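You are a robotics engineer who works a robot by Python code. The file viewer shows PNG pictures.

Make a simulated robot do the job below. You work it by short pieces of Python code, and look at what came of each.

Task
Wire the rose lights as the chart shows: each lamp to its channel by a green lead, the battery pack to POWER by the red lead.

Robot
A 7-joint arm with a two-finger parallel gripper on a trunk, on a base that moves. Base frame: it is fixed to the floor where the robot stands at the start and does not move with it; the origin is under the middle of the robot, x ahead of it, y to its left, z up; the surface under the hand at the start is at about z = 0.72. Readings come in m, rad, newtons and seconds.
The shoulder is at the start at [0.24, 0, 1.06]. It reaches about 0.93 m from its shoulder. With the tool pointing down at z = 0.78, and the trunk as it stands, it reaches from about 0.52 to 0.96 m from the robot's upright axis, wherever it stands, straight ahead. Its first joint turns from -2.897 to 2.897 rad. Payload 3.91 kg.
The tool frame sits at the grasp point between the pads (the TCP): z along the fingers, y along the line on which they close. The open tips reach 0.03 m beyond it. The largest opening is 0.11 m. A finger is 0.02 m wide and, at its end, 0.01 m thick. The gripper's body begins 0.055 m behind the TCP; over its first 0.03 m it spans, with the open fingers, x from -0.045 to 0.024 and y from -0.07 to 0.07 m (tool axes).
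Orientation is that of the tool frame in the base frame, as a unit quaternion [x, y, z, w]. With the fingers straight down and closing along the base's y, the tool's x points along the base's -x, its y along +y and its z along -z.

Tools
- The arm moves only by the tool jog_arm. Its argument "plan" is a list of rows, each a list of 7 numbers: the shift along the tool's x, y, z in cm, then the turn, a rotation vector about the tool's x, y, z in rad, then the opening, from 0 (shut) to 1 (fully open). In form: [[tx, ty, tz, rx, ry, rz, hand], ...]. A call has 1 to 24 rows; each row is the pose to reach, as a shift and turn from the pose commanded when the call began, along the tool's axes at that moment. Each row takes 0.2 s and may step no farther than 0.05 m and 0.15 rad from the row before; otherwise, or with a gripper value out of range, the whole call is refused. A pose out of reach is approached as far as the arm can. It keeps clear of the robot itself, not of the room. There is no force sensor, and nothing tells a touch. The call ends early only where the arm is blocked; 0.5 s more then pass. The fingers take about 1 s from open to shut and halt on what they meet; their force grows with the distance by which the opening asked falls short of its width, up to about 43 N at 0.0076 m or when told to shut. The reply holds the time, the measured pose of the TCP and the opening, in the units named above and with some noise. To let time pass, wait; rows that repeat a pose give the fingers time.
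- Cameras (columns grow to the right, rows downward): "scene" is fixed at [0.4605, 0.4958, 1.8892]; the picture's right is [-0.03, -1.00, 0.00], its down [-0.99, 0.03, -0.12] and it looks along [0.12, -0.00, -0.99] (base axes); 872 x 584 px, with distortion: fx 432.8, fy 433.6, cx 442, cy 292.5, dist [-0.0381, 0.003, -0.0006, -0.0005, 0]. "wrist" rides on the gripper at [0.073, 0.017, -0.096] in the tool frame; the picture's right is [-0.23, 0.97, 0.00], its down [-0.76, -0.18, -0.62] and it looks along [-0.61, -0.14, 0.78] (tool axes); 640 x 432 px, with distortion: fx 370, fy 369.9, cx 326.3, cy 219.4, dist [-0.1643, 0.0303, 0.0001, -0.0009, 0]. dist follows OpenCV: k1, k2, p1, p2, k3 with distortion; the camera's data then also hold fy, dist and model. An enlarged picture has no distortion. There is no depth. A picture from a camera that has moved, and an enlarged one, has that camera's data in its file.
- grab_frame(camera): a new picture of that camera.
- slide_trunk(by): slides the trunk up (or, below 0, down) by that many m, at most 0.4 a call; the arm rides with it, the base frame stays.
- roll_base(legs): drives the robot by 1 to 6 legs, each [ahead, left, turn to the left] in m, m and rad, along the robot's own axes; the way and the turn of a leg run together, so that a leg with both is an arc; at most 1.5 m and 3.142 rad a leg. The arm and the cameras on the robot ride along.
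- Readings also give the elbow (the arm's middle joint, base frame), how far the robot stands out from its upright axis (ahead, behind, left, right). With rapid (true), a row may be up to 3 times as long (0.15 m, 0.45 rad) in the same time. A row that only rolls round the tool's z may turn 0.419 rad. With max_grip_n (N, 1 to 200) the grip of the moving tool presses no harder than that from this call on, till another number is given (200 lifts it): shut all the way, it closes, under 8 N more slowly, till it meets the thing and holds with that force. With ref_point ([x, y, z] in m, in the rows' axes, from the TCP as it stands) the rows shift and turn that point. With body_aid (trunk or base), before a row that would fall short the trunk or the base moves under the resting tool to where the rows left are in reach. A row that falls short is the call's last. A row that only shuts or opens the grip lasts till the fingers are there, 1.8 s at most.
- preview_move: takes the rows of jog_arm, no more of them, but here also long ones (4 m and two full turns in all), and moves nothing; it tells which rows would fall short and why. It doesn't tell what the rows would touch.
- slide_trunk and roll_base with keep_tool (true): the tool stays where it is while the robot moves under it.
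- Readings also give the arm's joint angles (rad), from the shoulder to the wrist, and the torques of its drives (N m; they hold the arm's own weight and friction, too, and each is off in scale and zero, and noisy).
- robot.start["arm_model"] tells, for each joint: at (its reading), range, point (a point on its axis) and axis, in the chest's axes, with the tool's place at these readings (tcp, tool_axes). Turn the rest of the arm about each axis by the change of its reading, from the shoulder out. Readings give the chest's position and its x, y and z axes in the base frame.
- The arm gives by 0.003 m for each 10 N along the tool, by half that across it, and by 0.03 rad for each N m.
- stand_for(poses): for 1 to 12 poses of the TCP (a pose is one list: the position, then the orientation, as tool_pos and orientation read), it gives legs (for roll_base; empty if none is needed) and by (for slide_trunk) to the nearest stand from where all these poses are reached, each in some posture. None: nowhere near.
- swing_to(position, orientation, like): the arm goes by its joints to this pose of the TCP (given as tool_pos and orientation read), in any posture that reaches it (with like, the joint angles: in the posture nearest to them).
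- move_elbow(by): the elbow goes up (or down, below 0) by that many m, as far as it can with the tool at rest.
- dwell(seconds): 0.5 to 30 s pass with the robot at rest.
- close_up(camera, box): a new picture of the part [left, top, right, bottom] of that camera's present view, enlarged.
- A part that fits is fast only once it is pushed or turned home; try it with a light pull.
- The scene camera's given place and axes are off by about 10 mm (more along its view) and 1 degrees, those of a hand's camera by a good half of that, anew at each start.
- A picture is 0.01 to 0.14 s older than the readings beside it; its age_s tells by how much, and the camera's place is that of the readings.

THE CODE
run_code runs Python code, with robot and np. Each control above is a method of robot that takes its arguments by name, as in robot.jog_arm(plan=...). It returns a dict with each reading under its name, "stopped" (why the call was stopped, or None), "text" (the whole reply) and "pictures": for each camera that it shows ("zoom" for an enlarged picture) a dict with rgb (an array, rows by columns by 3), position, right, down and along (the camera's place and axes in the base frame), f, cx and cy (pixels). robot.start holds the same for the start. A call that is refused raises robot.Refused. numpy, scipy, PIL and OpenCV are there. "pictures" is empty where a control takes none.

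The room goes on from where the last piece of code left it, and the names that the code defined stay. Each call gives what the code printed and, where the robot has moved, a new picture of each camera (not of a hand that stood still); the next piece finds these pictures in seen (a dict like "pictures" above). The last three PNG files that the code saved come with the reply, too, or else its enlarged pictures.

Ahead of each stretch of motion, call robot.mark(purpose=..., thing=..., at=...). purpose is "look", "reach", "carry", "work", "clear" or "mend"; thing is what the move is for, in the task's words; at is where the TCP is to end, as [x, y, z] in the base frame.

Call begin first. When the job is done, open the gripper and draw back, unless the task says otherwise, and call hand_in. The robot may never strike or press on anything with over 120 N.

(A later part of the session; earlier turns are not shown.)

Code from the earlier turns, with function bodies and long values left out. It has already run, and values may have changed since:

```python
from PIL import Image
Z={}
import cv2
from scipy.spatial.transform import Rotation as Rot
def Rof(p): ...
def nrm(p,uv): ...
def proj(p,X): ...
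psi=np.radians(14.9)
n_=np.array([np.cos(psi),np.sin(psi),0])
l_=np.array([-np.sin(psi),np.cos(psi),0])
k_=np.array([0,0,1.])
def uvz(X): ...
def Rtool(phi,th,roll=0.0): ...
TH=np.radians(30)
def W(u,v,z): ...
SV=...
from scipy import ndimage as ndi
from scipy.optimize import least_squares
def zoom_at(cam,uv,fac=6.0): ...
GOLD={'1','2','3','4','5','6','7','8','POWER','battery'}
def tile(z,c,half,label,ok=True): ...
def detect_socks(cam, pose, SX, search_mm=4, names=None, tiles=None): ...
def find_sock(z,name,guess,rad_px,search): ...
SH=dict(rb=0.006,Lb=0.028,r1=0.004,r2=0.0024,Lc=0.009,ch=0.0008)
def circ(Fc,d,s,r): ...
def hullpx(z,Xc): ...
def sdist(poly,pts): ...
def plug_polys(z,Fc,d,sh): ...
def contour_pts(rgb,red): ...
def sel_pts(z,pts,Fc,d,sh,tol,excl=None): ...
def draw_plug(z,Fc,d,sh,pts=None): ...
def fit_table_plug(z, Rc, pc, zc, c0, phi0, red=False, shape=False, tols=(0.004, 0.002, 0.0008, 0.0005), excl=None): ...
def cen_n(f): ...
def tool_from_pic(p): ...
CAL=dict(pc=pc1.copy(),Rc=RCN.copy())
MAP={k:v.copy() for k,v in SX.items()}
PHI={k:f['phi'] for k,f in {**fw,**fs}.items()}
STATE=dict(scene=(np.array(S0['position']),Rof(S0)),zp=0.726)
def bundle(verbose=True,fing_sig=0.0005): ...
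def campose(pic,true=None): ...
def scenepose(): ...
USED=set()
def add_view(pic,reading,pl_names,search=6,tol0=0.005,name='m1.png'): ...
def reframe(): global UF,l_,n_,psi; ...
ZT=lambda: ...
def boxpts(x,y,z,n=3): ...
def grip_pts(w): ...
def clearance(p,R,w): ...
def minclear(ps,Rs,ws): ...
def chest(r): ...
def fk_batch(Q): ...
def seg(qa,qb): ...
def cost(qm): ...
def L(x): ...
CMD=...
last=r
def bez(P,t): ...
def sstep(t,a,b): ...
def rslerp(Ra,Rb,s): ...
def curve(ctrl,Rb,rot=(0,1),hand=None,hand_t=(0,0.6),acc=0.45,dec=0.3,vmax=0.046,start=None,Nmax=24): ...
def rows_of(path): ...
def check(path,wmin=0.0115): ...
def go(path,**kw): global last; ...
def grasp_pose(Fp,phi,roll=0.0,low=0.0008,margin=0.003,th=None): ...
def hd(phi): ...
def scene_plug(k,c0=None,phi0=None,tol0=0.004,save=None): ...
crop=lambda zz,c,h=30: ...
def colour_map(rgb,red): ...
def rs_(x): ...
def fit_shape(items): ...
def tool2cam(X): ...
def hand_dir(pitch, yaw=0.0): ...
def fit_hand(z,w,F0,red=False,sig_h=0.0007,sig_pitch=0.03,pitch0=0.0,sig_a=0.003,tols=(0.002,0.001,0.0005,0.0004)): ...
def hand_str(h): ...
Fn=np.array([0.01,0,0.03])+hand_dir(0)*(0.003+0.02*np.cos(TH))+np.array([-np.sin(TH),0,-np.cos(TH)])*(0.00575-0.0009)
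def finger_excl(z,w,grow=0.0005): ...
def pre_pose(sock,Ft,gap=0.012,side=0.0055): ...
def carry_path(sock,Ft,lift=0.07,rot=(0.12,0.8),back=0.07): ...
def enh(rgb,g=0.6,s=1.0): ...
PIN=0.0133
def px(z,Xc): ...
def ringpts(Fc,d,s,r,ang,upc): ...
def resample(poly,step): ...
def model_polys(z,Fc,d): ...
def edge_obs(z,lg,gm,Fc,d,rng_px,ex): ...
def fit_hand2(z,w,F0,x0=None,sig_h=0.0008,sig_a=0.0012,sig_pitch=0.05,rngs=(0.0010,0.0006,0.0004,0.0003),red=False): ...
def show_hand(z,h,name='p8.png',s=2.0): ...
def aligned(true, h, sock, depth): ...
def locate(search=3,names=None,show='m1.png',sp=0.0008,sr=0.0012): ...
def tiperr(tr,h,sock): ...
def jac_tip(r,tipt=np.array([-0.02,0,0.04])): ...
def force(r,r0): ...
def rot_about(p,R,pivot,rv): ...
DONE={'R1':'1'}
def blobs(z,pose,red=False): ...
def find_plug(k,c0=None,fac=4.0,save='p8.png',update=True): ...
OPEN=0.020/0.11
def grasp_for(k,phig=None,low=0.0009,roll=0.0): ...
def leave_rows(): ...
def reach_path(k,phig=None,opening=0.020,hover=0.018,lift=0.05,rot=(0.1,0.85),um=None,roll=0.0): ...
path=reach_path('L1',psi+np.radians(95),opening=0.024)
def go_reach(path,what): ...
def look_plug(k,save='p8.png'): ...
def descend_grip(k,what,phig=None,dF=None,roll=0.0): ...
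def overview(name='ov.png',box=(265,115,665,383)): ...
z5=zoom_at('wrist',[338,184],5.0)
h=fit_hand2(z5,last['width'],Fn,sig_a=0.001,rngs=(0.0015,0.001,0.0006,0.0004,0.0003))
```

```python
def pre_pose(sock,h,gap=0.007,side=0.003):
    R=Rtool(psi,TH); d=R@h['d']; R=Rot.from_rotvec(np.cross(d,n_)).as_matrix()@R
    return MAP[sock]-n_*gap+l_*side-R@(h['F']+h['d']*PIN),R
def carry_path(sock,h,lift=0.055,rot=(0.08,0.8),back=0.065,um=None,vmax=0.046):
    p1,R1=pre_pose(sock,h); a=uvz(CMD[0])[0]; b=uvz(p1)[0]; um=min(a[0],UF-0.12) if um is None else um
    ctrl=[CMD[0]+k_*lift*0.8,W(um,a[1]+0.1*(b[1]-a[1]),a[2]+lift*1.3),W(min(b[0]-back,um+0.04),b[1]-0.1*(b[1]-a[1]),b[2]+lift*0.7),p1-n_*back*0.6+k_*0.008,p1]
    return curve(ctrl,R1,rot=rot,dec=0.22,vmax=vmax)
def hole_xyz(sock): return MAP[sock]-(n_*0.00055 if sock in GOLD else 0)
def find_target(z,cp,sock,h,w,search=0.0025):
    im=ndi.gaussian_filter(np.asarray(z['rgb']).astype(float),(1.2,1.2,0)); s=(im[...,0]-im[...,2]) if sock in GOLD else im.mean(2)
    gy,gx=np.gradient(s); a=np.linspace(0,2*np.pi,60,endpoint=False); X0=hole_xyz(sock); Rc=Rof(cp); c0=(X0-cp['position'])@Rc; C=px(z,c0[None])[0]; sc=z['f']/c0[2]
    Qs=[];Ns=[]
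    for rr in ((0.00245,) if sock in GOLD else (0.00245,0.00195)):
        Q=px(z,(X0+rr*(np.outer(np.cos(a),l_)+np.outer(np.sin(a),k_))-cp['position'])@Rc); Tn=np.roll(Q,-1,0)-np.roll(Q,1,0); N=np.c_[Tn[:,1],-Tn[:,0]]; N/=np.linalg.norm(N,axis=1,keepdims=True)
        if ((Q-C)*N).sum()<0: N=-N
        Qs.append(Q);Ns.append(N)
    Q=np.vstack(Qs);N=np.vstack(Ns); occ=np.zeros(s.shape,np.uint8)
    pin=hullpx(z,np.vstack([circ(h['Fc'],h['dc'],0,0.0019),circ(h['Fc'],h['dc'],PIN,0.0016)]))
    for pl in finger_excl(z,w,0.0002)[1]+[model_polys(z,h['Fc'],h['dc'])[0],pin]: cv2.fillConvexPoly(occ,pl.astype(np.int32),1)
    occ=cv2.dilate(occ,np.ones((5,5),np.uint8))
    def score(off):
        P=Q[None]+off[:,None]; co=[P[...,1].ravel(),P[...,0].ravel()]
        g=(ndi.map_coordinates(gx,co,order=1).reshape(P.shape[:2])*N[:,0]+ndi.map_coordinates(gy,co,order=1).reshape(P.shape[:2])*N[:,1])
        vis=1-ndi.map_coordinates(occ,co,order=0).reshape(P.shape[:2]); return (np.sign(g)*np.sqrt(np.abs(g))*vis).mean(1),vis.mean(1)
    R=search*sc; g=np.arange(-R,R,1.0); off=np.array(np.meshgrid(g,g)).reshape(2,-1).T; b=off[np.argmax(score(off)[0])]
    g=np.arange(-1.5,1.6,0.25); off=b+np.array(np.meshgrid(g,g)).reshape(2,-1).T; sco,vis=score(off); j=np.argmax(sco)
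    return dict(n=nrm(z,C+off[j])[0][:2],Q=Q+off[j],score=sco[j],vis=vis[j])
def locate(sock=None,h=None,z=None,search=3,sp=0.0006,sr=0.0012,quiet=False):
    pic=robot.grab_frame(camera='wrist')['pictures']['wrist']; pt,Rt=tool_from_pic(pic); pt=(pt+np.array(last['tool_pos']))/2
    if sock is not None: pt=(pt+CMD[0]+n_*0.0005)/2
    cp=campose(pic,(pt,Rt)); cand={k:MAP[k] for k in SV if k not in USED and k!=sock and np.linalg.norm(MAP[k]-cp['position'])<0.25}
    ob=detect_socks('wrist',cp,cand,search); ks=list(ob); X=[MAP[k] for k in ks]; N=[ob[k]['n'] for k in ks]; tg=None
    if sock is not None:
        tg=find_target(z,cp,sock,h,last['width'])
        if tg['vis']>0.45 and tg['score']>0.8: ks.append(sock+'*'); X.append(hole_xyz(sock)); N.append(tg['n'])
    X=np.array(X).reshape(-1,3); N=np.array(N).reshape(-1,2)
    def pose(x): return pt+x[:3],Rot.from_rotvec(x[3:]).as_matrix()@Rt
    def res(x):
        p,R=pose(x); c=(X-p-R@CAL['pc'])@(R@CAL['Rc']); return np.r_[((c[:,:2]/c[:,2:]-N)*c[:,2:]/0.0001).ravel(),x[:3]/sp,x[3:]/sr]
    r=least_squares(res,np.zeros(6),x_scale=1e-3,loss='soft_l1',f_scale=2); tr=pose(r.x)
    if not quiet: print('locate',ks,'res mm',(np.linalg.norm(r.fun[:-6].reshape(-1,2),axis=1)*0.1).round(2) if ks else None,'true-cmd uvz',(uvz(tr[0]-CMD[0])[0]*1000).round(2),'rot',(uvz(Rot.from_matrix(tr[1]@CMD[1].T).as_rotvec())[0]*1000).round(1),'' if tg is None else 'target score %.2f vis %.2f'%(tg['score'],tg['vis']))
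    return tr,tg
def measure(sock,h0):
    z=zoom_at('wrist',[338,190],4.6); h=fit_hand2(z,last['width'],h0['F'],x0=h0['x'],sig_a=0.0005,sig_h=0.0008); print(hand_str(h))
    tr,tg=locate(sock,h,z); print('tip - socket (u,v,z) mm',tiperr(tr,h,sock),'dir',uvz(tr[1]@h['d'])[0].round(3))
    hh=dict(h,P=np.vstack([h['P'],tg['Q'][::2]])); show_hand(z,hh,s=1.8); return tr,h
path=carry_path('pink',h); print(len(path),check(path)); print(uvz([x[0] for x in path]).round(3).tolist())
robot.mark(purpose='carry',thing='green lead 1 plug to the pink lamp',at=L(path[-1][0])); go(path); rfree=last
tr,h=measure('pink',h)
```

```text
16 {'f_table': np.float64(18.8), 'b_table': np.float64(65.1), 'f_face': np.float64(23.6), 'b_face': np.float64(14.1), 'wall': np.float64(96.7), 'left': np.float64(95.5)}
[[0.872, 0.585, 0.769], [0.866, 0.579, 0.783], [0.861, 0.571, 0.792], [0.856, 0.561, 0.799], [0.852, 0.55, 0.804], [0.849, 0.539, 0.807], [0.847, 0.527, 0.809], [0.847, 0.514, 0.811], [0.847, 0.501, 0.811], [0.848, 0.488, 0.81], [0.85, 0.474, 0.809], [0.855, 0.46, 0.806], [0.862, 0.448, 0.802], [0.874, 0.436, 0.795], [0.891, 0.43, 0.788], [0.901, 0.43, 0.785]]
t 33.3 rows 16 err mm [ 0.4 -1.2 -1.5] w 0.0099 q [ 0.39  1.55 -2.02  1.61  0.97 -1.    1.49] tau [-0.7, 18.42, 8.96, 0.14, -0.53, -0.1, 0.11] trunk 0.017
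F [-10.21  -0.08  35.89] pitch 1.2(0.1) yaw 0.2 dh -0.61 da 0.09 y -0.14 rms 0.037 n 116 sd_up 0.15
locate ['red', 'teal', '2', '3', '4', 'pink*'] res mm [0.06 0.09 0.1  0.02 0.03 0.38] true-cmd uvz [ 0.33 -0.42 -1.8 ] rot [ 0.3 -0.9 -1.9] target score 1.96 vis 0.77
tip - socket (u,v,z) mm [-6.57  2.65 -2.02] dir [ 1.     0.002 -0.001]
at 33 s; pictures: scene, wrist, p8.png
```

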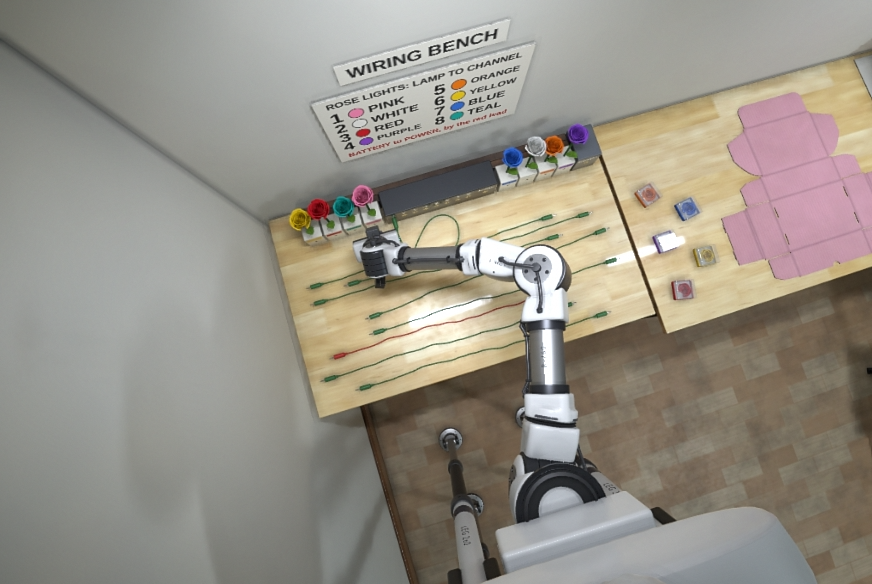

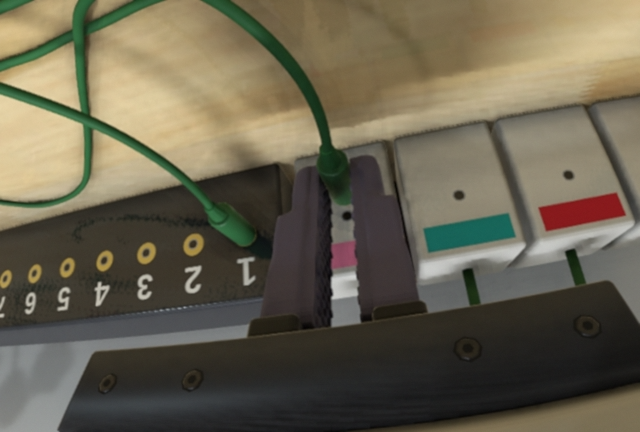

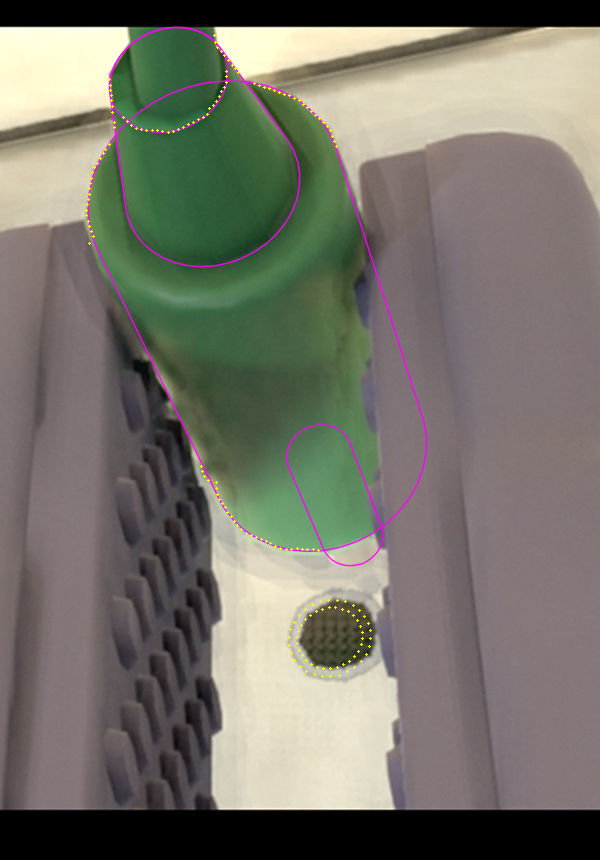

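```python
def find_target(z,cp,sock,h,w,search=0.003):
    im=ndi.gaussian_filter(np.asarray(z['rgb']).astype(float),(1.2,1.2,0)); gold=sock in GOLD; s=(im[...,0]-im[...,2]) if gold else im.mean(2)
    gy,gx=np.gradient(s); a=np.linspace(0,2*np.pi,60,endpoint=False); X0=hole_xyz(sock); Rc=Rof(cp); c0=(X0-cp['position'])@Rc; C=px(z,c0[None])[0]; sc=z['f']/c0[2]
    Qs=[];Ns=[]
    for XX,rr,sg in (((X0,RAD[1],1),(MAP[sock],RAD[2],-1)) if gold else ((X0,RAD[1],1),(X0,RAD[0],1))):
        Q=px(z,(XX+rr*(np.outer(np.cos(a),l_)+np.outer(np.sin(a),k_))-cp['position'])@Rc); Tn=np.roll(Q,-1,0)-np.roll(Q,1,0); N=np.c_[Tn[:,1],-Tn[:,0]]; N/=np.linalg.norm(N,axis=1,keepdims=True)
        if ((Q-C)*N).sum()<0: N=-N
        Qs.append(Q);Ns.append(N*sg)
    Q=np.vstack(Qs);N=np.vstack(Ns); occ=np.zeros(s.shape,np.uint8)
    pin=hullpx(z,np.vstack([circ(h['Fc'],h['dc'],0,0.0019),circ(h['Fc'],h['dc'],PIN,0.0016)]))
    fl=hullpx(z,tool2cam(boxpts((-0.0105,0.0105),(-w/2+0.0002,-w/2-0.012),(-0.03,0.03),2)))
    for pl in finger_excl(z,w,0.0002)[1]+[model_polys(z,h['Fc'],h['dc'])[0],pin,fl]: cv2.fillConvexPoly(occ,pl.astype(np.int32),1)
    occ=cv2.dilate(occ,np.ones((5,5),np.uint8))
    def score(off):
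        P=Q[None]+off[:,None]; co=[P[...,1].ravel(),P[...,0].ravel()]
        g=(ndi.map_coordinates(gx,co,order=1).reshape(P.shape[:2])*N[:,0]+ndi.map_coordinates(gy,co,order=1).reshape(P.shape[:2])*N[:,1])
        vis=1-ndi.map_coordinates(occ,co,order=0).reshape(P.shape[:2]); return (np.sign(g)*np.sqrt(np.abs(g))*vis).sum(1)/np.maximum(vis.sum(1),40),vis.mean(1)
    R=search*sc; g=np.arange(-R,R,1.0); off=np.array(np.meshgrid(g,g)).reshape(2,-1).T; b=off[np.argmax(score(off)[0])]
    g=np.arange(-1.5,1.6,0.25); off=b+np.array(np.meshgrid(g,g)).reshape(2,-1).T; sco,vis=score(off); j=np.argmax(sco)
    return dict(n=nrm(z,C+off[j])[0][:2],Q=Q+off[j],score=sco[j],vis=vis[j])
RAD=[0.0023,0.0029,0.006]
pic=robot.grab_frame(camera='wrist')['pictures']['wrist']; cp=campose(pic,tr)
for s,i,vals in (('teal',0,np.arange(2.0,2.6,0.1)),('teal',1,np.arange(2.6,3.2,0.1)),('2',1,np.arange(2.6,3.2,0.1)),('2',2,np.arange(5.7,6.3,0.1))):
    zz=zoom_at('wrist',proj(cp,MAP[s])[0],4.6); out=[]
    for x in vals: RAD[i]=x/1000; out.append((round(find_target(zz,cp,s,h,0.01,0.0008)['score'],2),round(x,2)))
    RAD[i]=max(out)[1]/1000; print(s,out)
tr,h=measure('pink',h)
p1,R1=aligned(tr,h,'pink',-0.0025)
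path=[((CMD[0]+p1)/2+(p1-CMD[0]-n_*((p1-CMD[0])@n_))*0.35,R1,0.0),(p1,R1,0.0)]
robot.mark(purpose='work',thing='green lead 1 plug into the pink lamp',at=L(p1+n_*0.016)); go(path); rfree=last
tr,h=measure('pink',h)
```

```text
teal [(np.float64(2.46), np.float64(2.0)), (np.float64(2.89), np.float64(2.1)), (np.float64(3.15), np.float64(2.2)), (np.float64(3.16), np.float64(2.3)), (np.float64(2.91), np.float64(2.4)), (np.float64(2.48), np.float64(2.5)), (np.float64(2.48), np.float64(2.6))]
teal [(np.float64(2.74), np.float64(2.6)), (np.float64(2.66), np.float64(2.7)), (np.float64(2.78), np.float64(2.8)), (np.float64(3.14), np.float64(2.9)), (np.float64(3.33), np.float64(3.0)), (np.float64(3.27), np.float64(3.1)), (np.float64(3.01), np.float64(3.2))]
2 [(np.float64(3.73), np.float64(2.6)), (np.float64(4.14), np.float64(2.7)), (np.float64(4.45), np.float64(2.8)), (np.float64(4.63), np.float64(2.9)), (np.float64(4.64), np.float64(3.0)), (np.float64(4.48), np.float64(3.1)), (np.float64(4.18), np.float64(3.2))]
2 [(np.float64(3.63), np.float64(5.7)), (np.float64(3.98), np.float64(5.8)), (np.float64(4.29), np.float64(5.9)), (np.float64(4.5), np.float64(6.0)), (np.float64(4.56), np.float64(6.1)), (np.float64(4.48), np.float64(6.2))]
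F [-10.22  -0.06  35.9 ] pitch 1.2(0.1) yaw 0.2 dh -0.38 da 0.02 y -0.14 rms 0.037 n 116 sd_up 0.15
locate ['red', 'teal', '2', '3', '4', 'pink*'] res mm [0.01 0.03 0.03 0.03 0.04 0.05] true-cmd uvz [ 0.29 -0.6  -1.76] rot [ 1.  -1.  -0.7] target score 3.64 vis 0.64
tip - socket (u,v,z) mm [-6.59  2.55 -1.98] dir [ 1.     0.003 -0.001]
t 34.0 rows 2 err mm [ 0.4 -0.3 -1.2] w 0.0099 q [ 0.39  1.55 -2.02  1.6   0.98 -1.    1.47] tau [-0.7, 18.17, 8.76, -0.37, -0.45, 0.07, 0.05] trunk 0.023
F [-10.21  -0.07  35.89] pitch 1.2(0.1) yaw 0.2 dh -0.38 da -0.01 y -0.14 rms 0.036 n 116 sd_up 0.16
locate ['red', 'teal', '2', '3', '4'] res mm [0.05 0.05 0.01 0.   0.01] true-cmd uvz [ 0.68 -0.29 -1.29] rot [ 1.6 -1.9  4.7] target score 3.06 vis 0.30
tip - socket (u,v,z) mm [-2.11  0.53  0.5 ] dir [1.    0.005 0.001]
at 34 s; pictures: scene, wrist, p8.png
```

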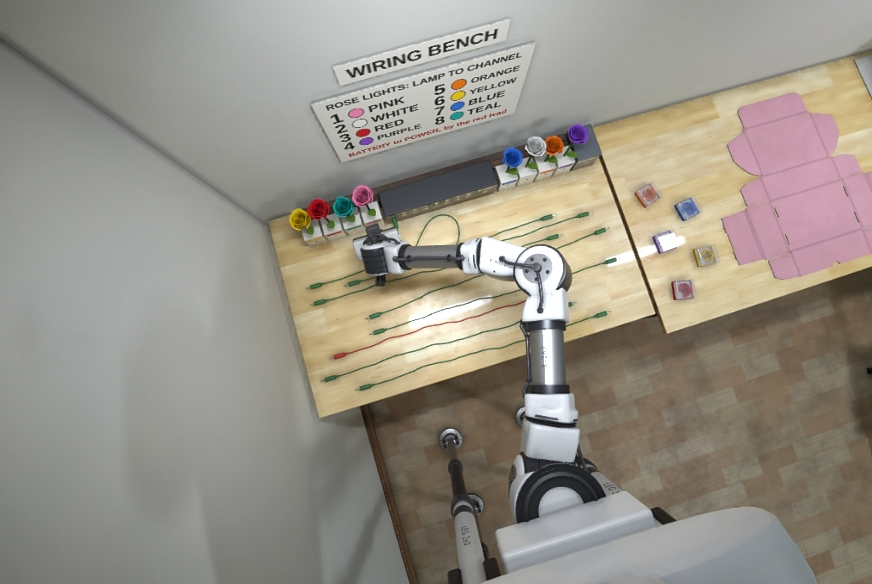

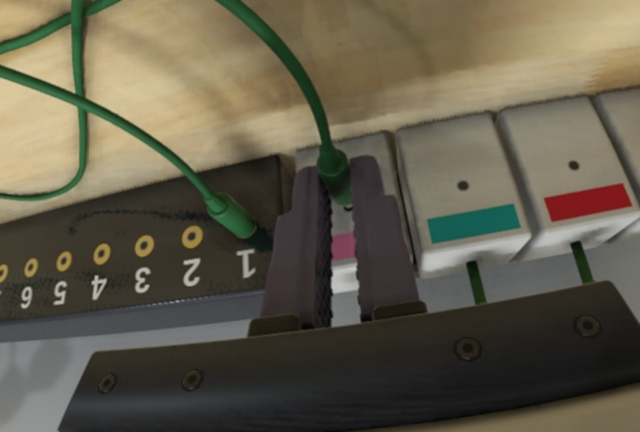

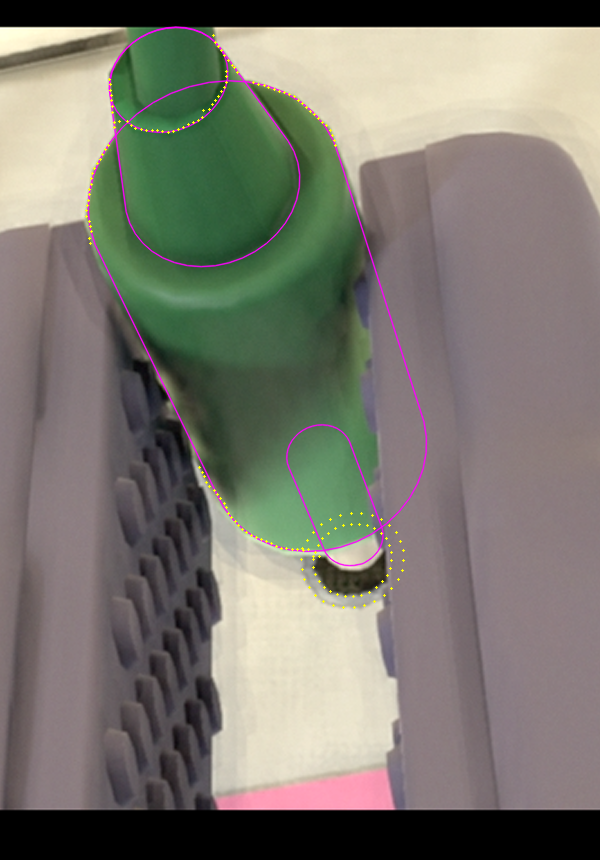

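```python
def press_rows(tr,h,sock,deps=(-0.0008,0.003,0.008,0.013,0.017,0.0195,0.0195),start=None):
    path=[]
    for dep in deps:
        p,R=aligned(tr,h,sock,dep); s=np.clip((dep-0.010)/0.0095,0,1); p,R=rot_about(p,R,p+R@h['F'],-l_*0.012*s); path.append((p,R,0.0))
    return path
def seated(sock,h,name='p8.png'):
    tr2,_=locate(search=4,sp=0.001); z=zoom_at('wrist',[338,190],4.6); h2=fit_hand2(z,last['width'],h['F'],x0=h['x'],sig_a=0.0005); print(hand_str(h2))
    print('depth etc',tiperr(tr2,h,sock),tiperr(tr2,h2,sock),'force',force(last,rfree)); show_hand(z,dict(h2,P=np.zeros((0,2))),name,s=1.8); return tr2,h2
go(press_rows(tr,h,'pink'))
tr2,h2=seated('pink',h)
```

```text
t 35.5 rows 7 err mm [-3.4 -0.3 -0.8] w 0.0099 q [ 0.37  1.54 -2.    1.52  1.   -0.99  1.42] tau [0.64, 21.15, 10.6, -3.97, -2.03, 0.76, 0.02] trunk 0.023
locate ['red', 'teal', '2', '3', '4', '5'] res mm [0.02 0.03 0.03 0.02 0.02 0.02] true-cmd uvz [-3.35 -0.17 -1.36] rot [ 2.3 11.5 -0.4] 
F [-10.12  -0.17  35.52] pitch 1.1(0.1) yaw -0.0 dh -0.05 da -0.26 y -0.15 rms 0.033 n 114 sd_up 0.14
depth etc [15.12 -0.06 -0.43] [14.87 -0.22 -0.18] force [10.5  1.2 -0.9]
at 36 s; pictures: scene, wrist, p8.png
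```

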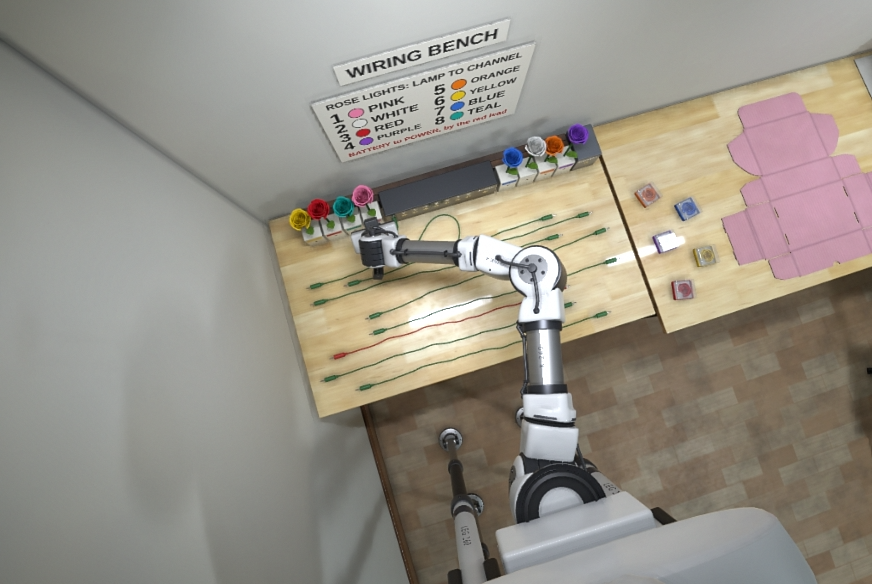

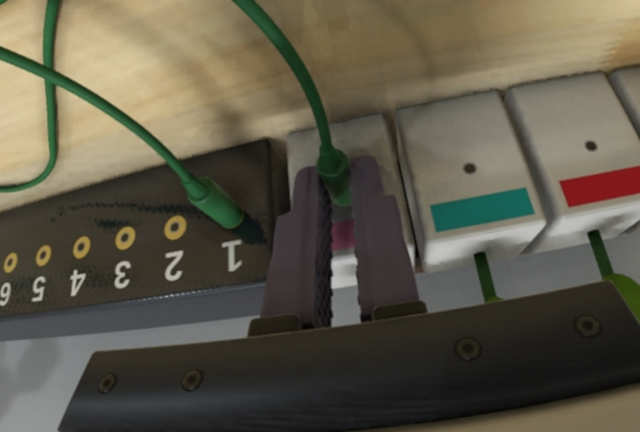

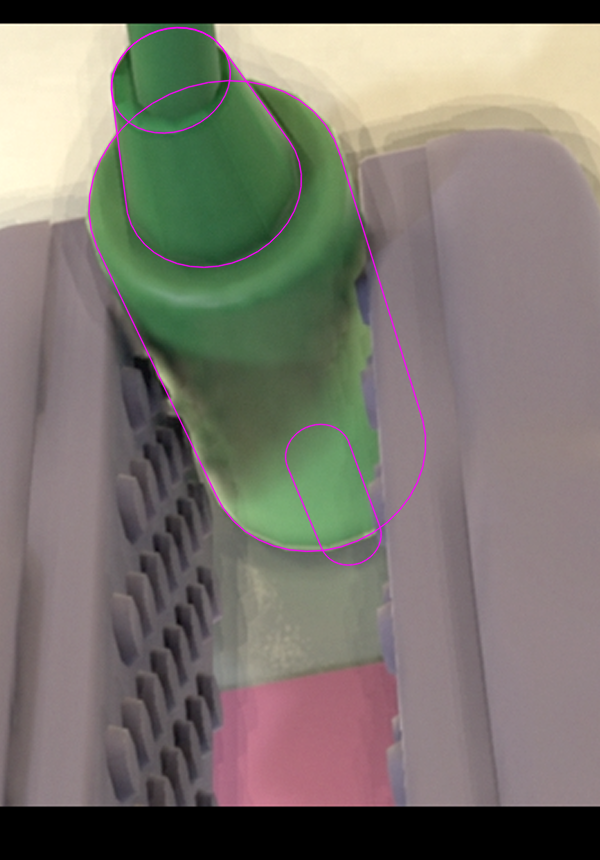

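```python
pic=robot.grab_frame(camera='wrist')['pictures']['wrist']; cp=campose(pic,tr2)
def zpose(z,cp): return dict(cp,f=z['f'],fy=z['f'],cx=z['cx'],cy=z['cy'],dist=np.zeros(5),rgb=z['rgb'])
def ortho(zp,sock,u,dv=(-0.03,0.03),dz=(-0.042,0.03),res=0.0001):
    vs=np.arange(dv[1],dv[0],-res); zs=np.arange(dz[1],dz[0],-res); c=uvz(MAP[sock])[0]
    V,Zz=np.meshgrid(vs+c[1],zs+c[2]); X=u*n_+V[...,None]*l_+Zz[...,None]*k_
    P=px(zp,(X.reshape(-1,3)-zp['position'])@Rof(zp)).reshape(V.shape+(2,)).astype(np.float32)
    return cv2.remap(np.asarray(zp['rgb']),P[...,0],P[...,1],cv2.INTER_LINEAR),vs,zs
outs=[]
for s in ('teal','pink'):
    zz=zpose(zoom_at('wrist',proj(cp,MAP[s])[0],2.2),cp); im,vs,zs=ortho(zz,s,uvz(MAP[s])[0][0]+0.0006); outs.append(im)
    sat=im.astype(float).max(2)-im.astype(float).min(2); col=np.abs(vs+0.004).argmin(); prof=ndi.gaussian_filter1d(sat[:,col-10:col+10].mean(1),2); g=np.gradient(prof); m=zs>0.008
    print(s,'stripe edges dz mm',zs[m][np.argmax(g[m])]*1000,zs[m][np.argmin(g[m])]*1000)
Image.fromarray(np.hstack(outs)).save('a.png')
zs_=robot.close_up(camera='scene',box=[270,165,440,280])['pictures']['zoom']
Image.fromarray(np.hstack([np.asarray(Z['left']['rgb'])[60:380,380:640],np.asarray(zs_['rgb'])[60:380,380:640]])).resize((1040,640)).save('b.png')
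def shift(a,b,box):
    x0,y0,x1,y1=box; A=np.asarray(a)[y0:y1,x0:x1].astype(np.float32); B=np.asarray(b)[y0-25:y1+25,x0-25:x1+25].astype(np.float32)
    r=cv2.matchTemplate(B,A,cv2.TM_CCOEFF_NORMED); r=cv2.resize(r,None,fx=10,fy=10,interpolation=cv2.INTER_CUBIC); j=np.unravel_index(r.argmax(),r.shape); return ((j[1]+0.5)/10-25.5,(j[0]+0.5)/10-25.5,r.max())
print('rose shift px',shift(Z['left']['rgb'],zs_['rgb'],(435,115,520,200)),'teal',shift(Z['left']['rgb'],zs_['rgb'],(340,170,420,250)),'mm/px',1.05/zs_['f']*1000)
```

```text
teal stripe edges dz mm 24.500000000000032 12.900000000000102
pink stripe edges dz mm 24.70000000000003 12.700000000000104
rose shift px (np.float64(-0.05000000000000071), np.float64(-0.05000000000000071), np.float32(0.9979553)) teal (np.float64(-0.05000000000000071), np.float64(-0.05000000000000071), np.float32(0.99505514)) mm/px 0.48160719200073393
at 36 s; pictures: a.png, b.png
```

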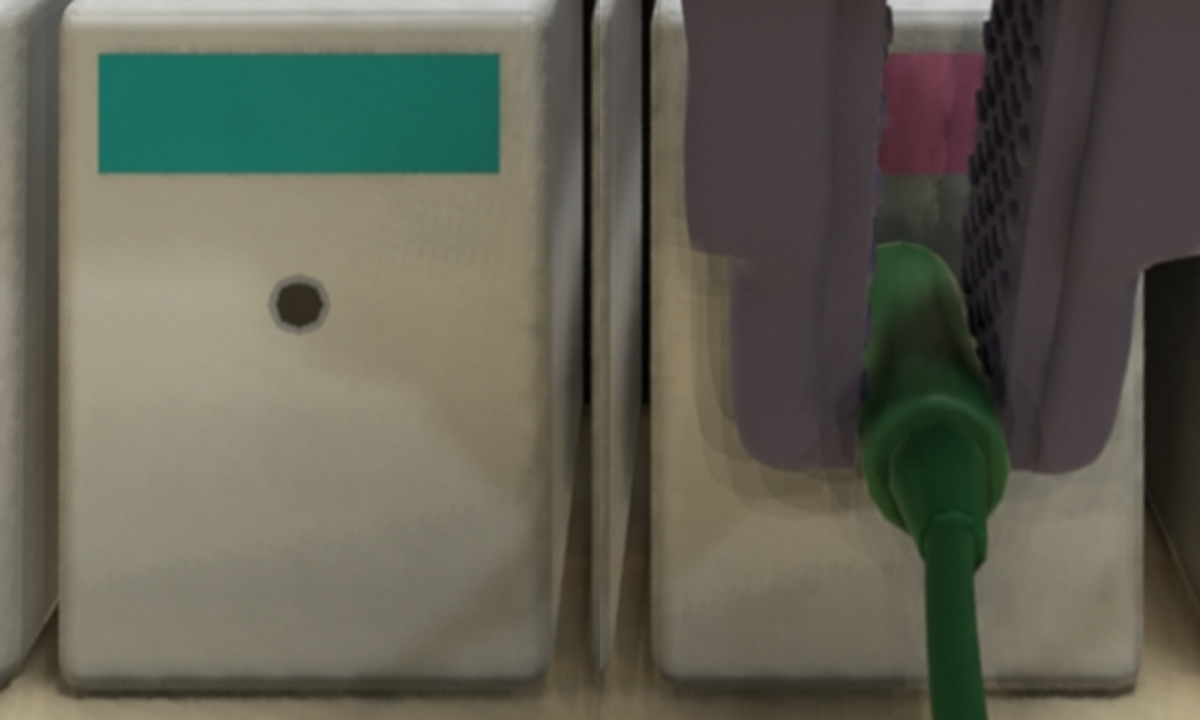

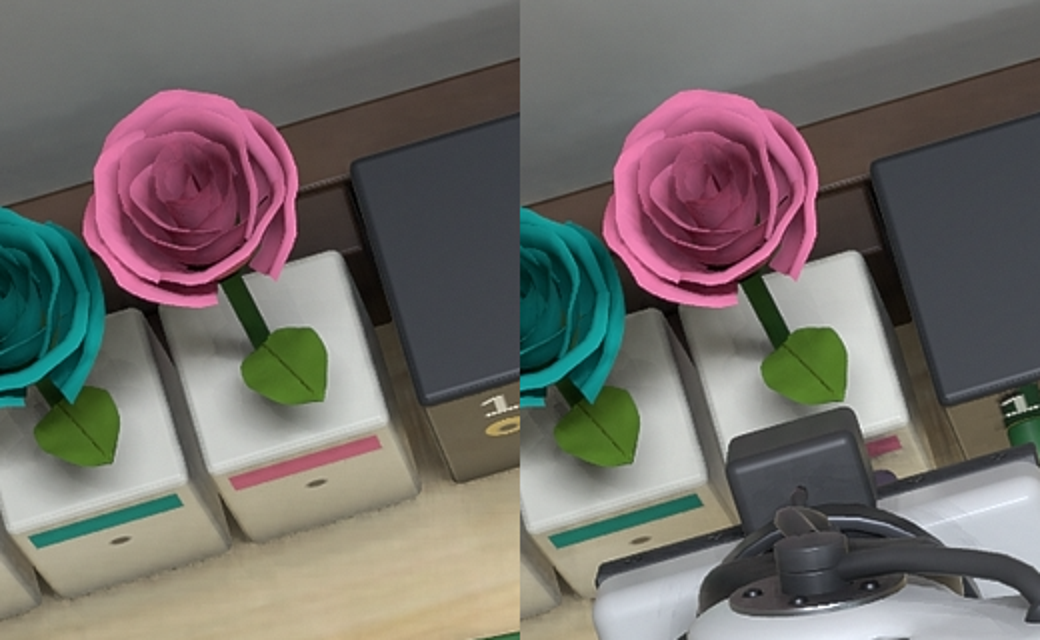

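```python
def seat_metric(tr,h,sock):
    pc=tr[0]+tr[1]@CAL['pc']; F=tr[0]+tr[1]@h['F']; t=(MAP[sock][2]-pc[2])/(F[2]-pc[2]); X=pc+t*(F-pc)
    return round(float((X-MAP[sock])@n_*1000-(0.1 if sock in GOLD else 0.6)),2)
def seated(sock,h,name='p8.png'):
    tr2,_=locate(search=4,sp=0.001); z=zoom_at('wrist',[338,190],4.6); h2=fit_hand2(z,last['width'],h['F'],x0=h['x'],sig_a=0.0005,rngs=(0.0015,0.001,0.0006,0.0004,0.0003))
    print('tip',tiperr(tr2,h2,sock),'pitch in hand %.1f'%np.degrees(h2['pitch']),'SEAT',seat_metric(tr2,h2,sock),'force',force(last,rfree)); show_hand(z,dict(h2,P=np.zeros((0,2))),name,s=1.8); return tr2,h2
print(seat_metric(tr2,h2,'pink'))
def pull_test(tr2,what):
    pull=(tr2[0]-n_*0.0025+k_*0.0005,tr2[1].copy(),0.0); mid=((CMD[0]+pull[0])/2,rslerp(CMD[1],pull[1],np.array([0.5]))[0],0.0)
    robot.mark(purpose='work',thing=what+': light pull',at=L(pull[0])); go([mid,pull])
pull_test(tr2,'green lead 1 plug in the pink lamp'); tr3,h3=seated('pink',h2)
USED.add('pink'); DONE['L1']='pink'
f=find_plug('L2',save='a.png')
```

```text
0.71
t 36.2 rows 2 err mm [ 2.1  1.2 -0.2] w 0.0099 q [ 0.38  1.53 -2.    1.53  0.99 -0.99  1.43] tau [0.27, 16.87, 7.64, 0.96, 0.15, -0.37, 0.12] trunk 0.023
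locate ['red', 'teal', '2', '3', '4', '5'] res mm [0.02 0.03 0.02 0.01 0.01 0.02] true-cmd uvz [ 2.31 -0.17 -0.69] rot [ 1.6 -6.2  2. ] 
tip [14.77 -0.26 -0.09] pitch in hand 1.0 SEAT 0.63 force [-3.9 -1.7 -0.1]
L2 uv [0.8386 0.6293] heading 89.8 rms 0.108 moved mm 0.0
at 36 s; pictures: scene, wrist, p8.png, a.png
```

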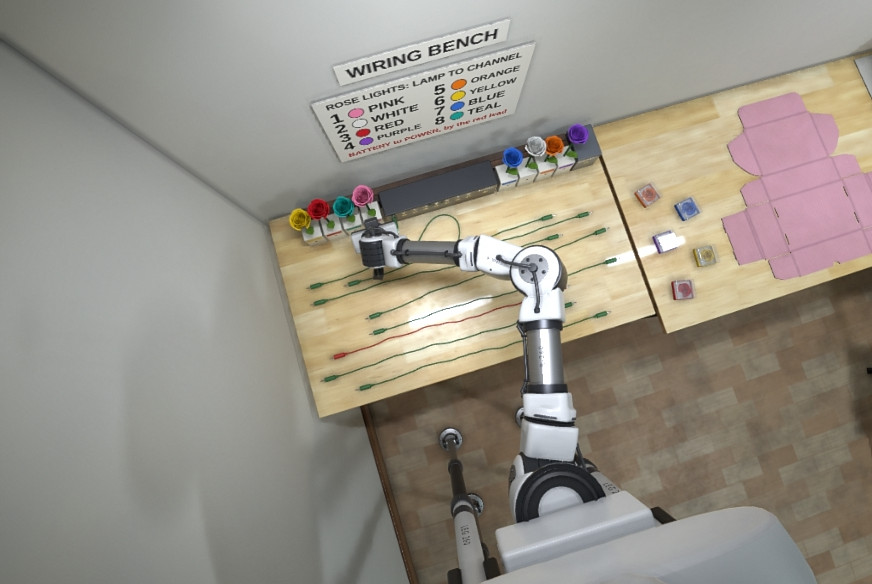

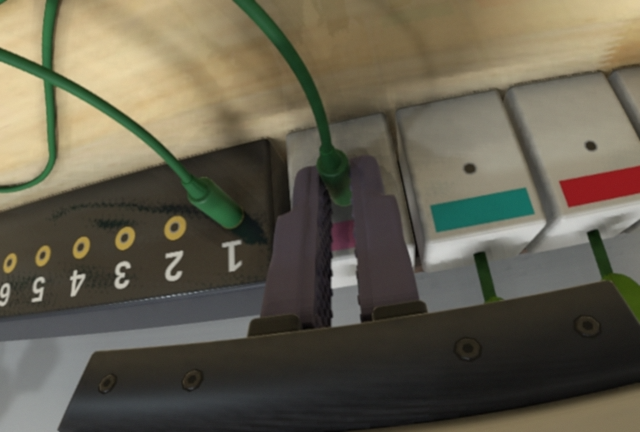

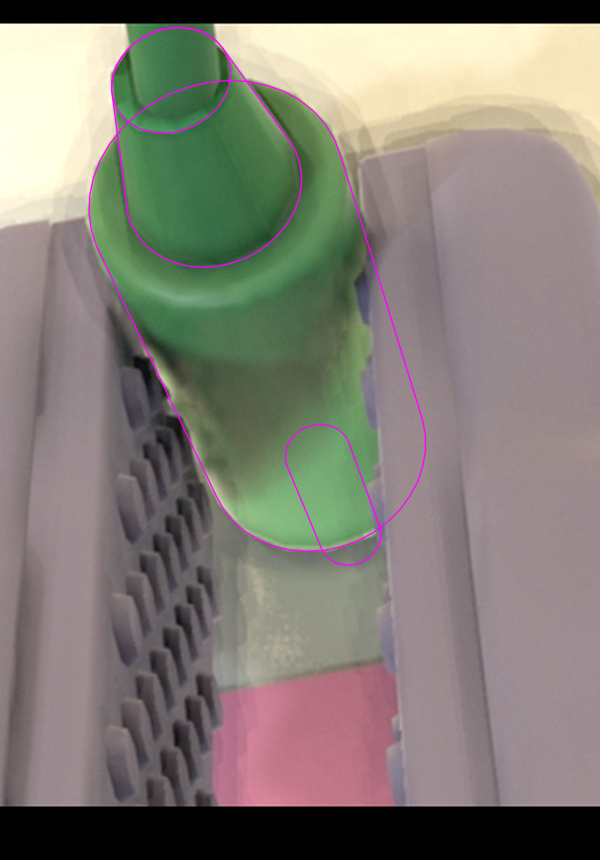

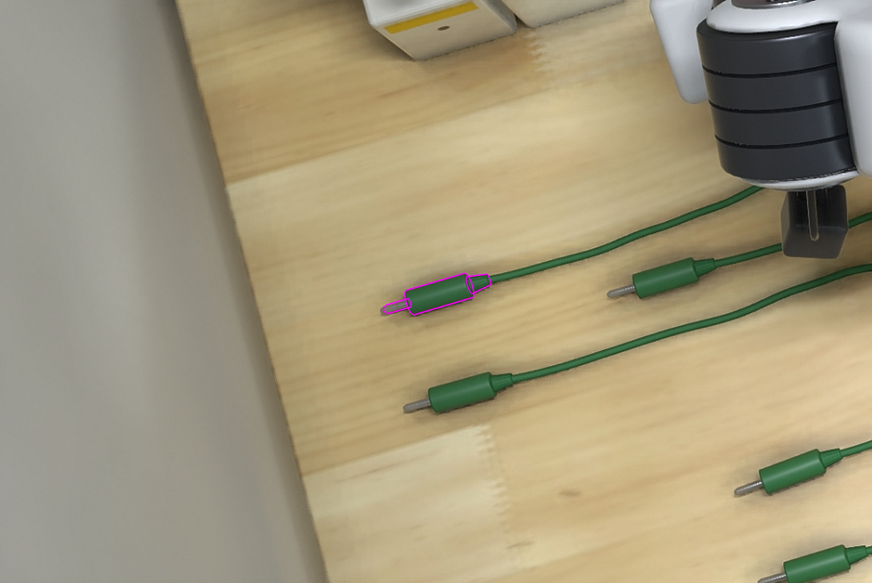

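```python
def grip_rows(k,start,phig=None,roll=0.0):
    pg,Rg=grasp_for(k,phig,roll=roll); p0,R0,h0=start
    return [(p0+(pg-p0)*s,Rg,h0) for s in (0.5,0.83,1.0)]+[(pg,Rg,0.0)]
def in_hand(save='p8.png',F0=None):
    z=zoom_at('wrist',[338,184],5.0); h=fit_hand2(z,last['width'],Fn if F0 is None else F0,sig_a=0.0008,rngs=(0.0015,0.001,0.0006,0.0004,0.0003)); print(hand_str(h)); show_hand(z,h,save,s=1.8); return h
def fetch(k,what,phig=None,direct=True,**kw):
    path=reach_path(k,phig,**kw)
    if direct: path=path+grip_rows(k,path[-1],phig,kw.get('roll',0.0))
    c=check(path[2:]); print(len(path),{a:float(b) for a,b in c.items()})
    assert c['b_face']>6 and c['f_face']>6 and c['f_table']>0.5 and c['left']>0
    pv=robot.preview_move(plan=rows_of(path[:24]))['text']; assert 'every row' in pv, pv
    robot.mark(purpose='clear',thing='plug just seated',at=L(path[0][0])); go(path[:1])
    robot.mark(purpose='reach',thing=what,at=L(path[-1][0])); rest=path[1:]
    if len(rest)>24 and direct: go(rest[:-4]); go(rest[-4:])
    else: go(rest)
fetch('L2','green lead 2, left plug'); h=in_hand(); overview()
```

```text
21 {'f_table': 0.9, 'b_table': 47.2, 'f_face': 15.5, 'b_face': 24.7, 'wall': 98.1, 'left': 64.6}
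t 37.1 rows 1 err mm [-0.6 -0.5 -0.4] w 0.0202 q [ 0.38  1.53 -2.    1.54  1.   -0.99  1.43] tau [-0.12, 18.68, 9.0, -0.09, -0.37, -0.03, 0.04] trunk 0.023
t 41.9 rows 20 err mm [0.1 1.7 0.2] w 0.0101 q [ 0.15  1.36 -1.88  1.25  1.77 -0.76 -0.62] tau [-0.27, 19.32, 8.73, 0.85, 0.22, 0.43, 0.07] trunk 0.023
F [-10.54  -0.08  35.45] pitch 0.5(0.1) yaw 0.1 dh 0.53 da 0.19 y -0.11 rms 0.035 n 118 sd_up 0.16
at 42 s; pictures: scene, wrist, p8.png, ov.png
```

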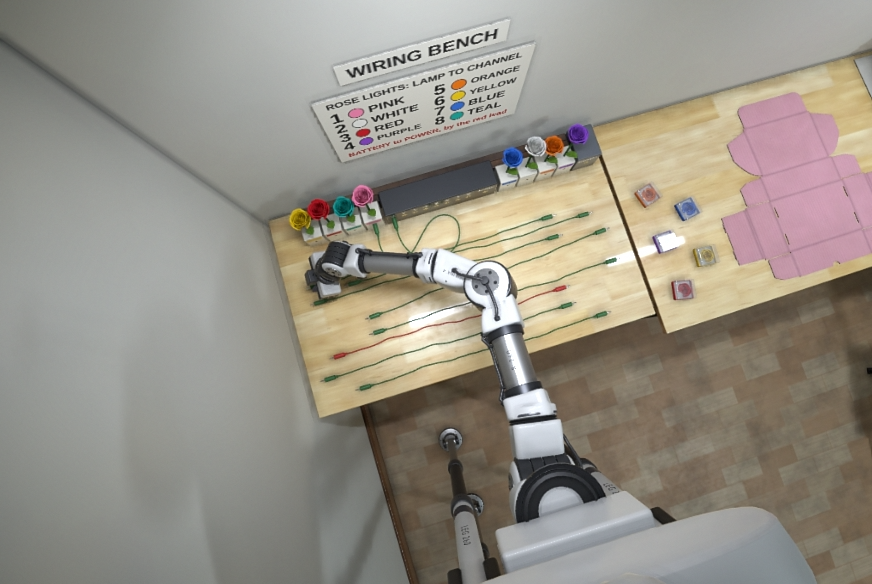

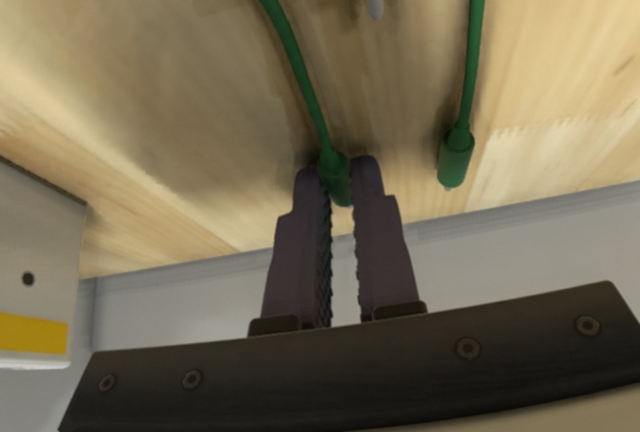

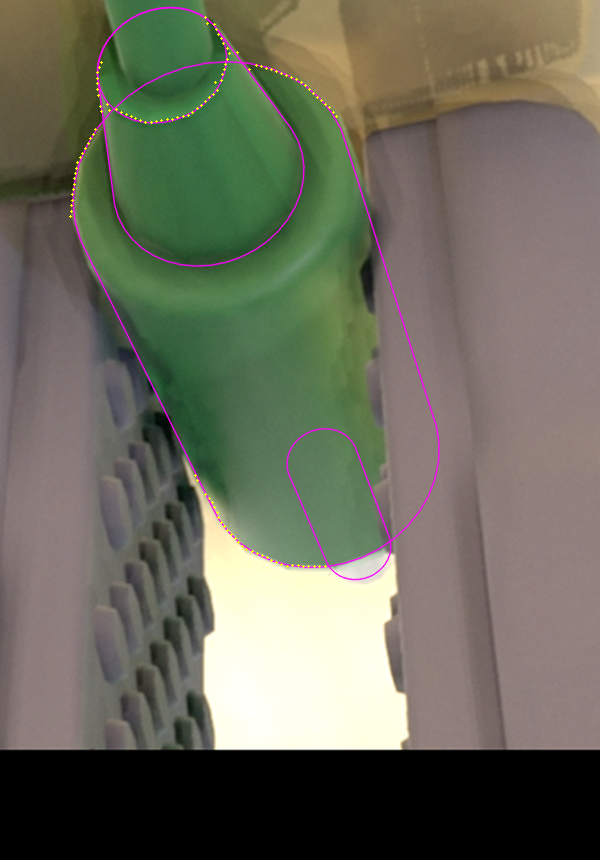

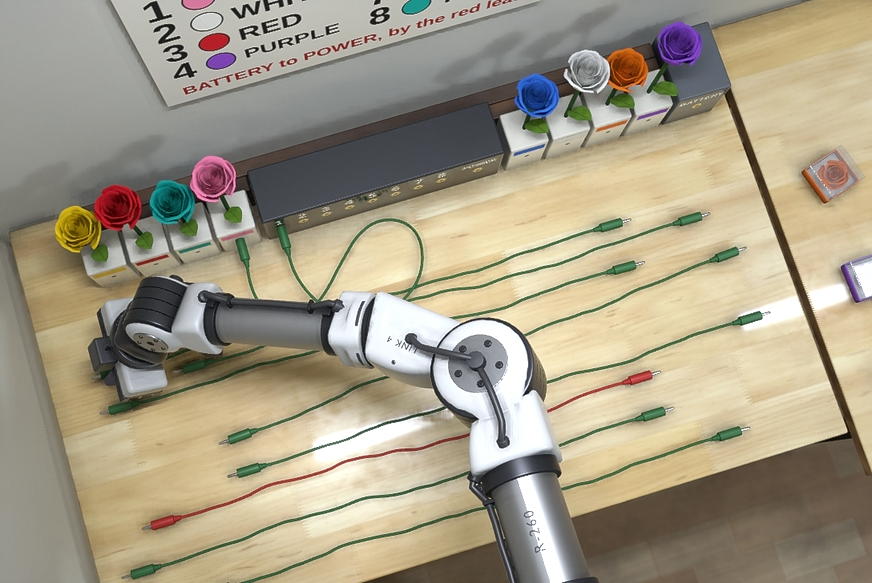

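```python
def pre_pose(sock,h,gap=0.007,side=0.002):
    R=Rtool(psi,TH); d=R@h['d']; R=Rot.from_rotvec(np.cross(d,n_)).as_matrix()@R
    return MAP[sock]-n_*gap+l_*side-R@(h['F']+h['d']*PIN),R
def bring(sock,h,what,**kw):
    global rfree
    path=carry_path(sock,h,**kw); c=check(path); print(len(path),{a:float(b) for a,b in c.items()})
    assert c['b_face']>6 and c['f_face']>6 and c['left']>0
    pv=robot.preview_move(plan=rows_of(path[:24]))['text']; assert 'every row' in pv, pv
    robot.mark(purpose='carry',thing=what,at=L(path[-1][0])); go(path); rfree=last
    return measure(sock,h)
tr,h=bring('7',h,'green lead 2 plug to channel 7',rot=(0.05,0.7),lift=0.06)
```

```text
17 {'f_table': 16.4, 'b_table': 62.7, 'f_face': 23.2, 'b_face': 33.7, 'wall': 105.9, 'left': 66.9}
t 45.7 rows 17 err mm [-0.1  2.9 -0.1] w 0.0101 q [ 0.86  1.64 -2.11  1.72  1.   -0.74  1.18] tau [-0.39, 16.95, 8.54, -0.54, -0.42, 0.22, 0.13] trunk 0.023
F [-10.06  -0.11  34.81] pitch 0.7(0.1) yaw -0.3 dh 0.11 da -0.73 y -0.03 rms 0.046 n 109 sd_up 0.16
locate ['3', '4', '5', 'POWER', 'blue', '7*'] res mm [0.03 0.02 0.04 0.12 0.1  0.09] true-cmd uvz [ 0.49  1.34 -1.12] rot [ 0.9  2.8 -2.1] target score 4.40 vis 0.47
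tip - socket (u,v,z) mm [-7.31  3.17 -0.88] dir [ 1.    -0.008 -0.001]
at 46 s; pictures: scene, wrist, p8.png
```

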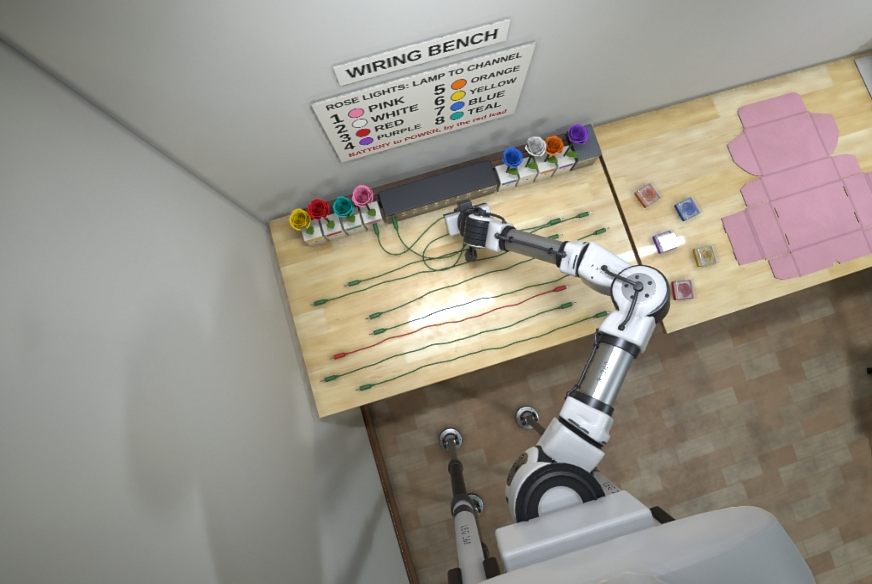

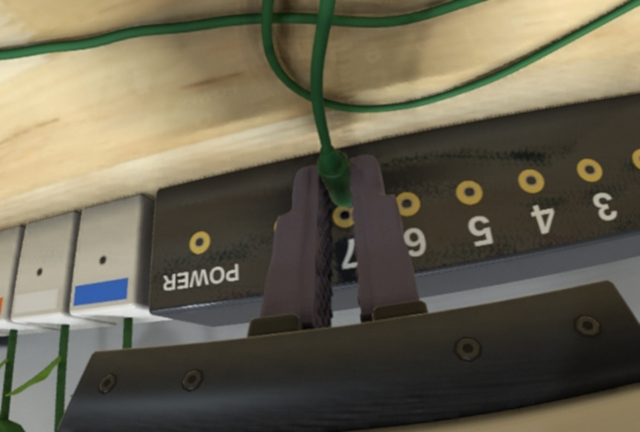

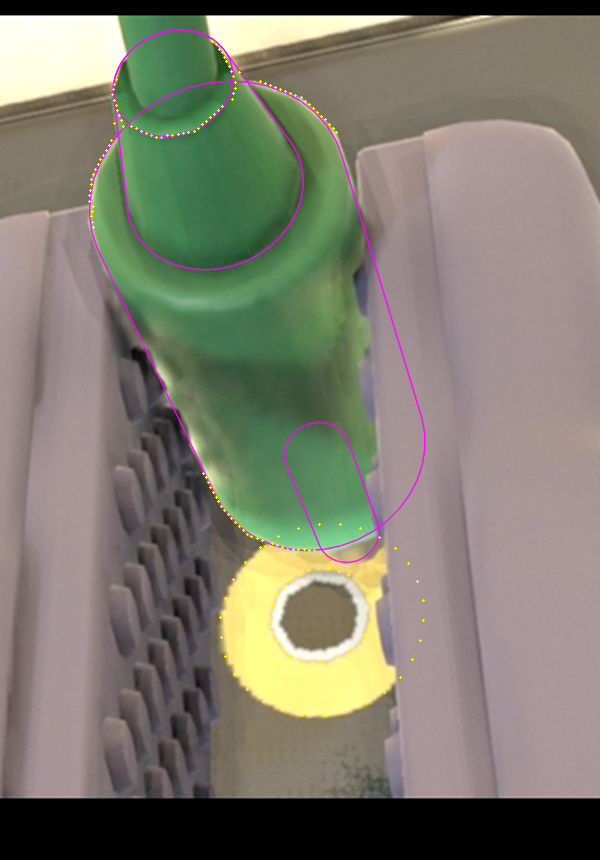

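```python
def line_up(tr,h,sock,dep=-0.0025):
    global rfree
    p1,R1=aligned(tr,h,sock,dep); d=p1-CMD[0]; lat=d-n_*(d@n_)
    go([(CMD[0]+lat*0.9+n_*(d@n_)*0.35,R1,0.0),(p1,R1,0.0)]); rfree=last; return measure(sock,h)
def press_rows(tr,h,sock,push=0.0205):
    e=tiperr(tr,h,sock)[0]/1000; deps=([-0.0035] if e<-0.0045 else [])+[-0.0005,0.0035,0.0085,0.0135,0.018,push,push]; path=[]
    for dep in deps:
        p,R=aligned(tr,h,sock,dep); s=np.clip((dep-0.010)/0.0095,0,1); p,R=rot_about(p,R,p+R@h['F'],-l_*0.012*s); path.append((p,R,0.0))
    return path
def plug_in(tr,h,sock,what,k,recheck=False):
    robot.mark(purpose='work',thing=what,at=L(aligned(tr,h,sock,PIN)[0]))
    if recheck: tr,h=line_up(tr,h,sock)
    e=tiperr(tr,h,sock); assert np.hypot(e[1],e[2])<4.5 and -10<e[0]<-0.8, e
    go(press_rows(tr,h,sock)); tr2,h2=seated(sock,h,'a.png'); s2=seat_metric(tr2,h2,sock)
    if s2<-0.5 or s2>2.0: print('NOT SEATED?'); return False,tr2,h2
    pull_test(tr2,what); tr3,h3=seated(sock,h2,'a.png'); s3=seat_metric(tr3,h3,sock); ok=abs(s3-s2)<0.6
    print('HOLDS' if ok else 'MOVED',s2,s3)
    if ok: USED.add(sock); DONE[k]=sock
    return ok,tr3,h3
ok,tr3,h3=plug_in(tr,h,'7','green lead 2 plug into channel 7','L2',recheck=True)
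f=find_plug('R2',save='b.png')
```

```text
t 46.7 rows 2 err mm [-0.2  0.5 -0.3] w 0.0101 q [ 0.86  1.64 -2.11  1.7   1.03 -0.73  1.15] tau [-0.36, 17.09, 8.85, -0.44, -0.45, 0.15, 0.12] trunk 0.023
F [-9.69 -0.01 34.23] pitch 0.6(0.1) yaw -0.2 dh 0.14 da -0.60 y 0.07 rms 0.036 n 111 sd_up 0.15
locate ['3', '4', '5', '6', 'POWER', 'blue'] res mm [0.01 0.01 0.05 0.05 0.15 0.09] true-cmd uvz [ 0.33  0.51 -1.08] rot [ 0.8  4.6 -2.5] target score 3.24 vis 0.26
tip - socket (u,v,z) mm [-3.31 -0.74  0.27] dir [ 1.     0.    -0.003]
t 48.2 rows 7 err mm [-7.5 -1.1 -0. ] w 0.0101 q [ 0.82  1.63 -2.11  1.63  1.06 -0.71  1.12] tau [-1.69, 20.73, 12.7, -5.2, -2.29, 1.77, 0.09] trunk 0.023
locate ['3', '4', '5', '6', 'POWER', 'blue'] res mm [0.03 0.04 0.04 0.1  0.12 0.06] true-cmd uvz [-7.19  0.3  -0.52] rot [ 1.4 16.  -5.1] 
tip [11.93 -0.05  1.2 ] pitch in hand 1.3 SEAT 0.69 force [17.   0.6 -1.8]
t 49.0 rows 2 err mm [ 1.8  1.2 -0. ] w 0.0101 q [ 0.83  1.63 -2.11  1.64  1.05 -0.71  1.13] tau [0.94, 16.86, 7.8, 0.79, 0.11, -0.24, 0.08] trunk 0.023
locate ['3', '4', '5', '6', 'POWER', 'blue'] res mm [0.02 0.03 0.02 0.08 0.14 0.06] true-cmd uvz [ 2.37 -0.06 -0.57] rot [ 0.7 -3.   0.9] 
tip [11.45  0.05  1.43] pitch in hand 1.1 SEAT 0.69 force [-5.8 -0.8  2.1]
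HOLDS 0.69 0.69
R2 uv [ 0.8218 -0.0525] heading -88.8 rms 0.194 moved mm 25.0
at 49 s; pictures: scene, wrist, p8.png, a.png, b.png
```

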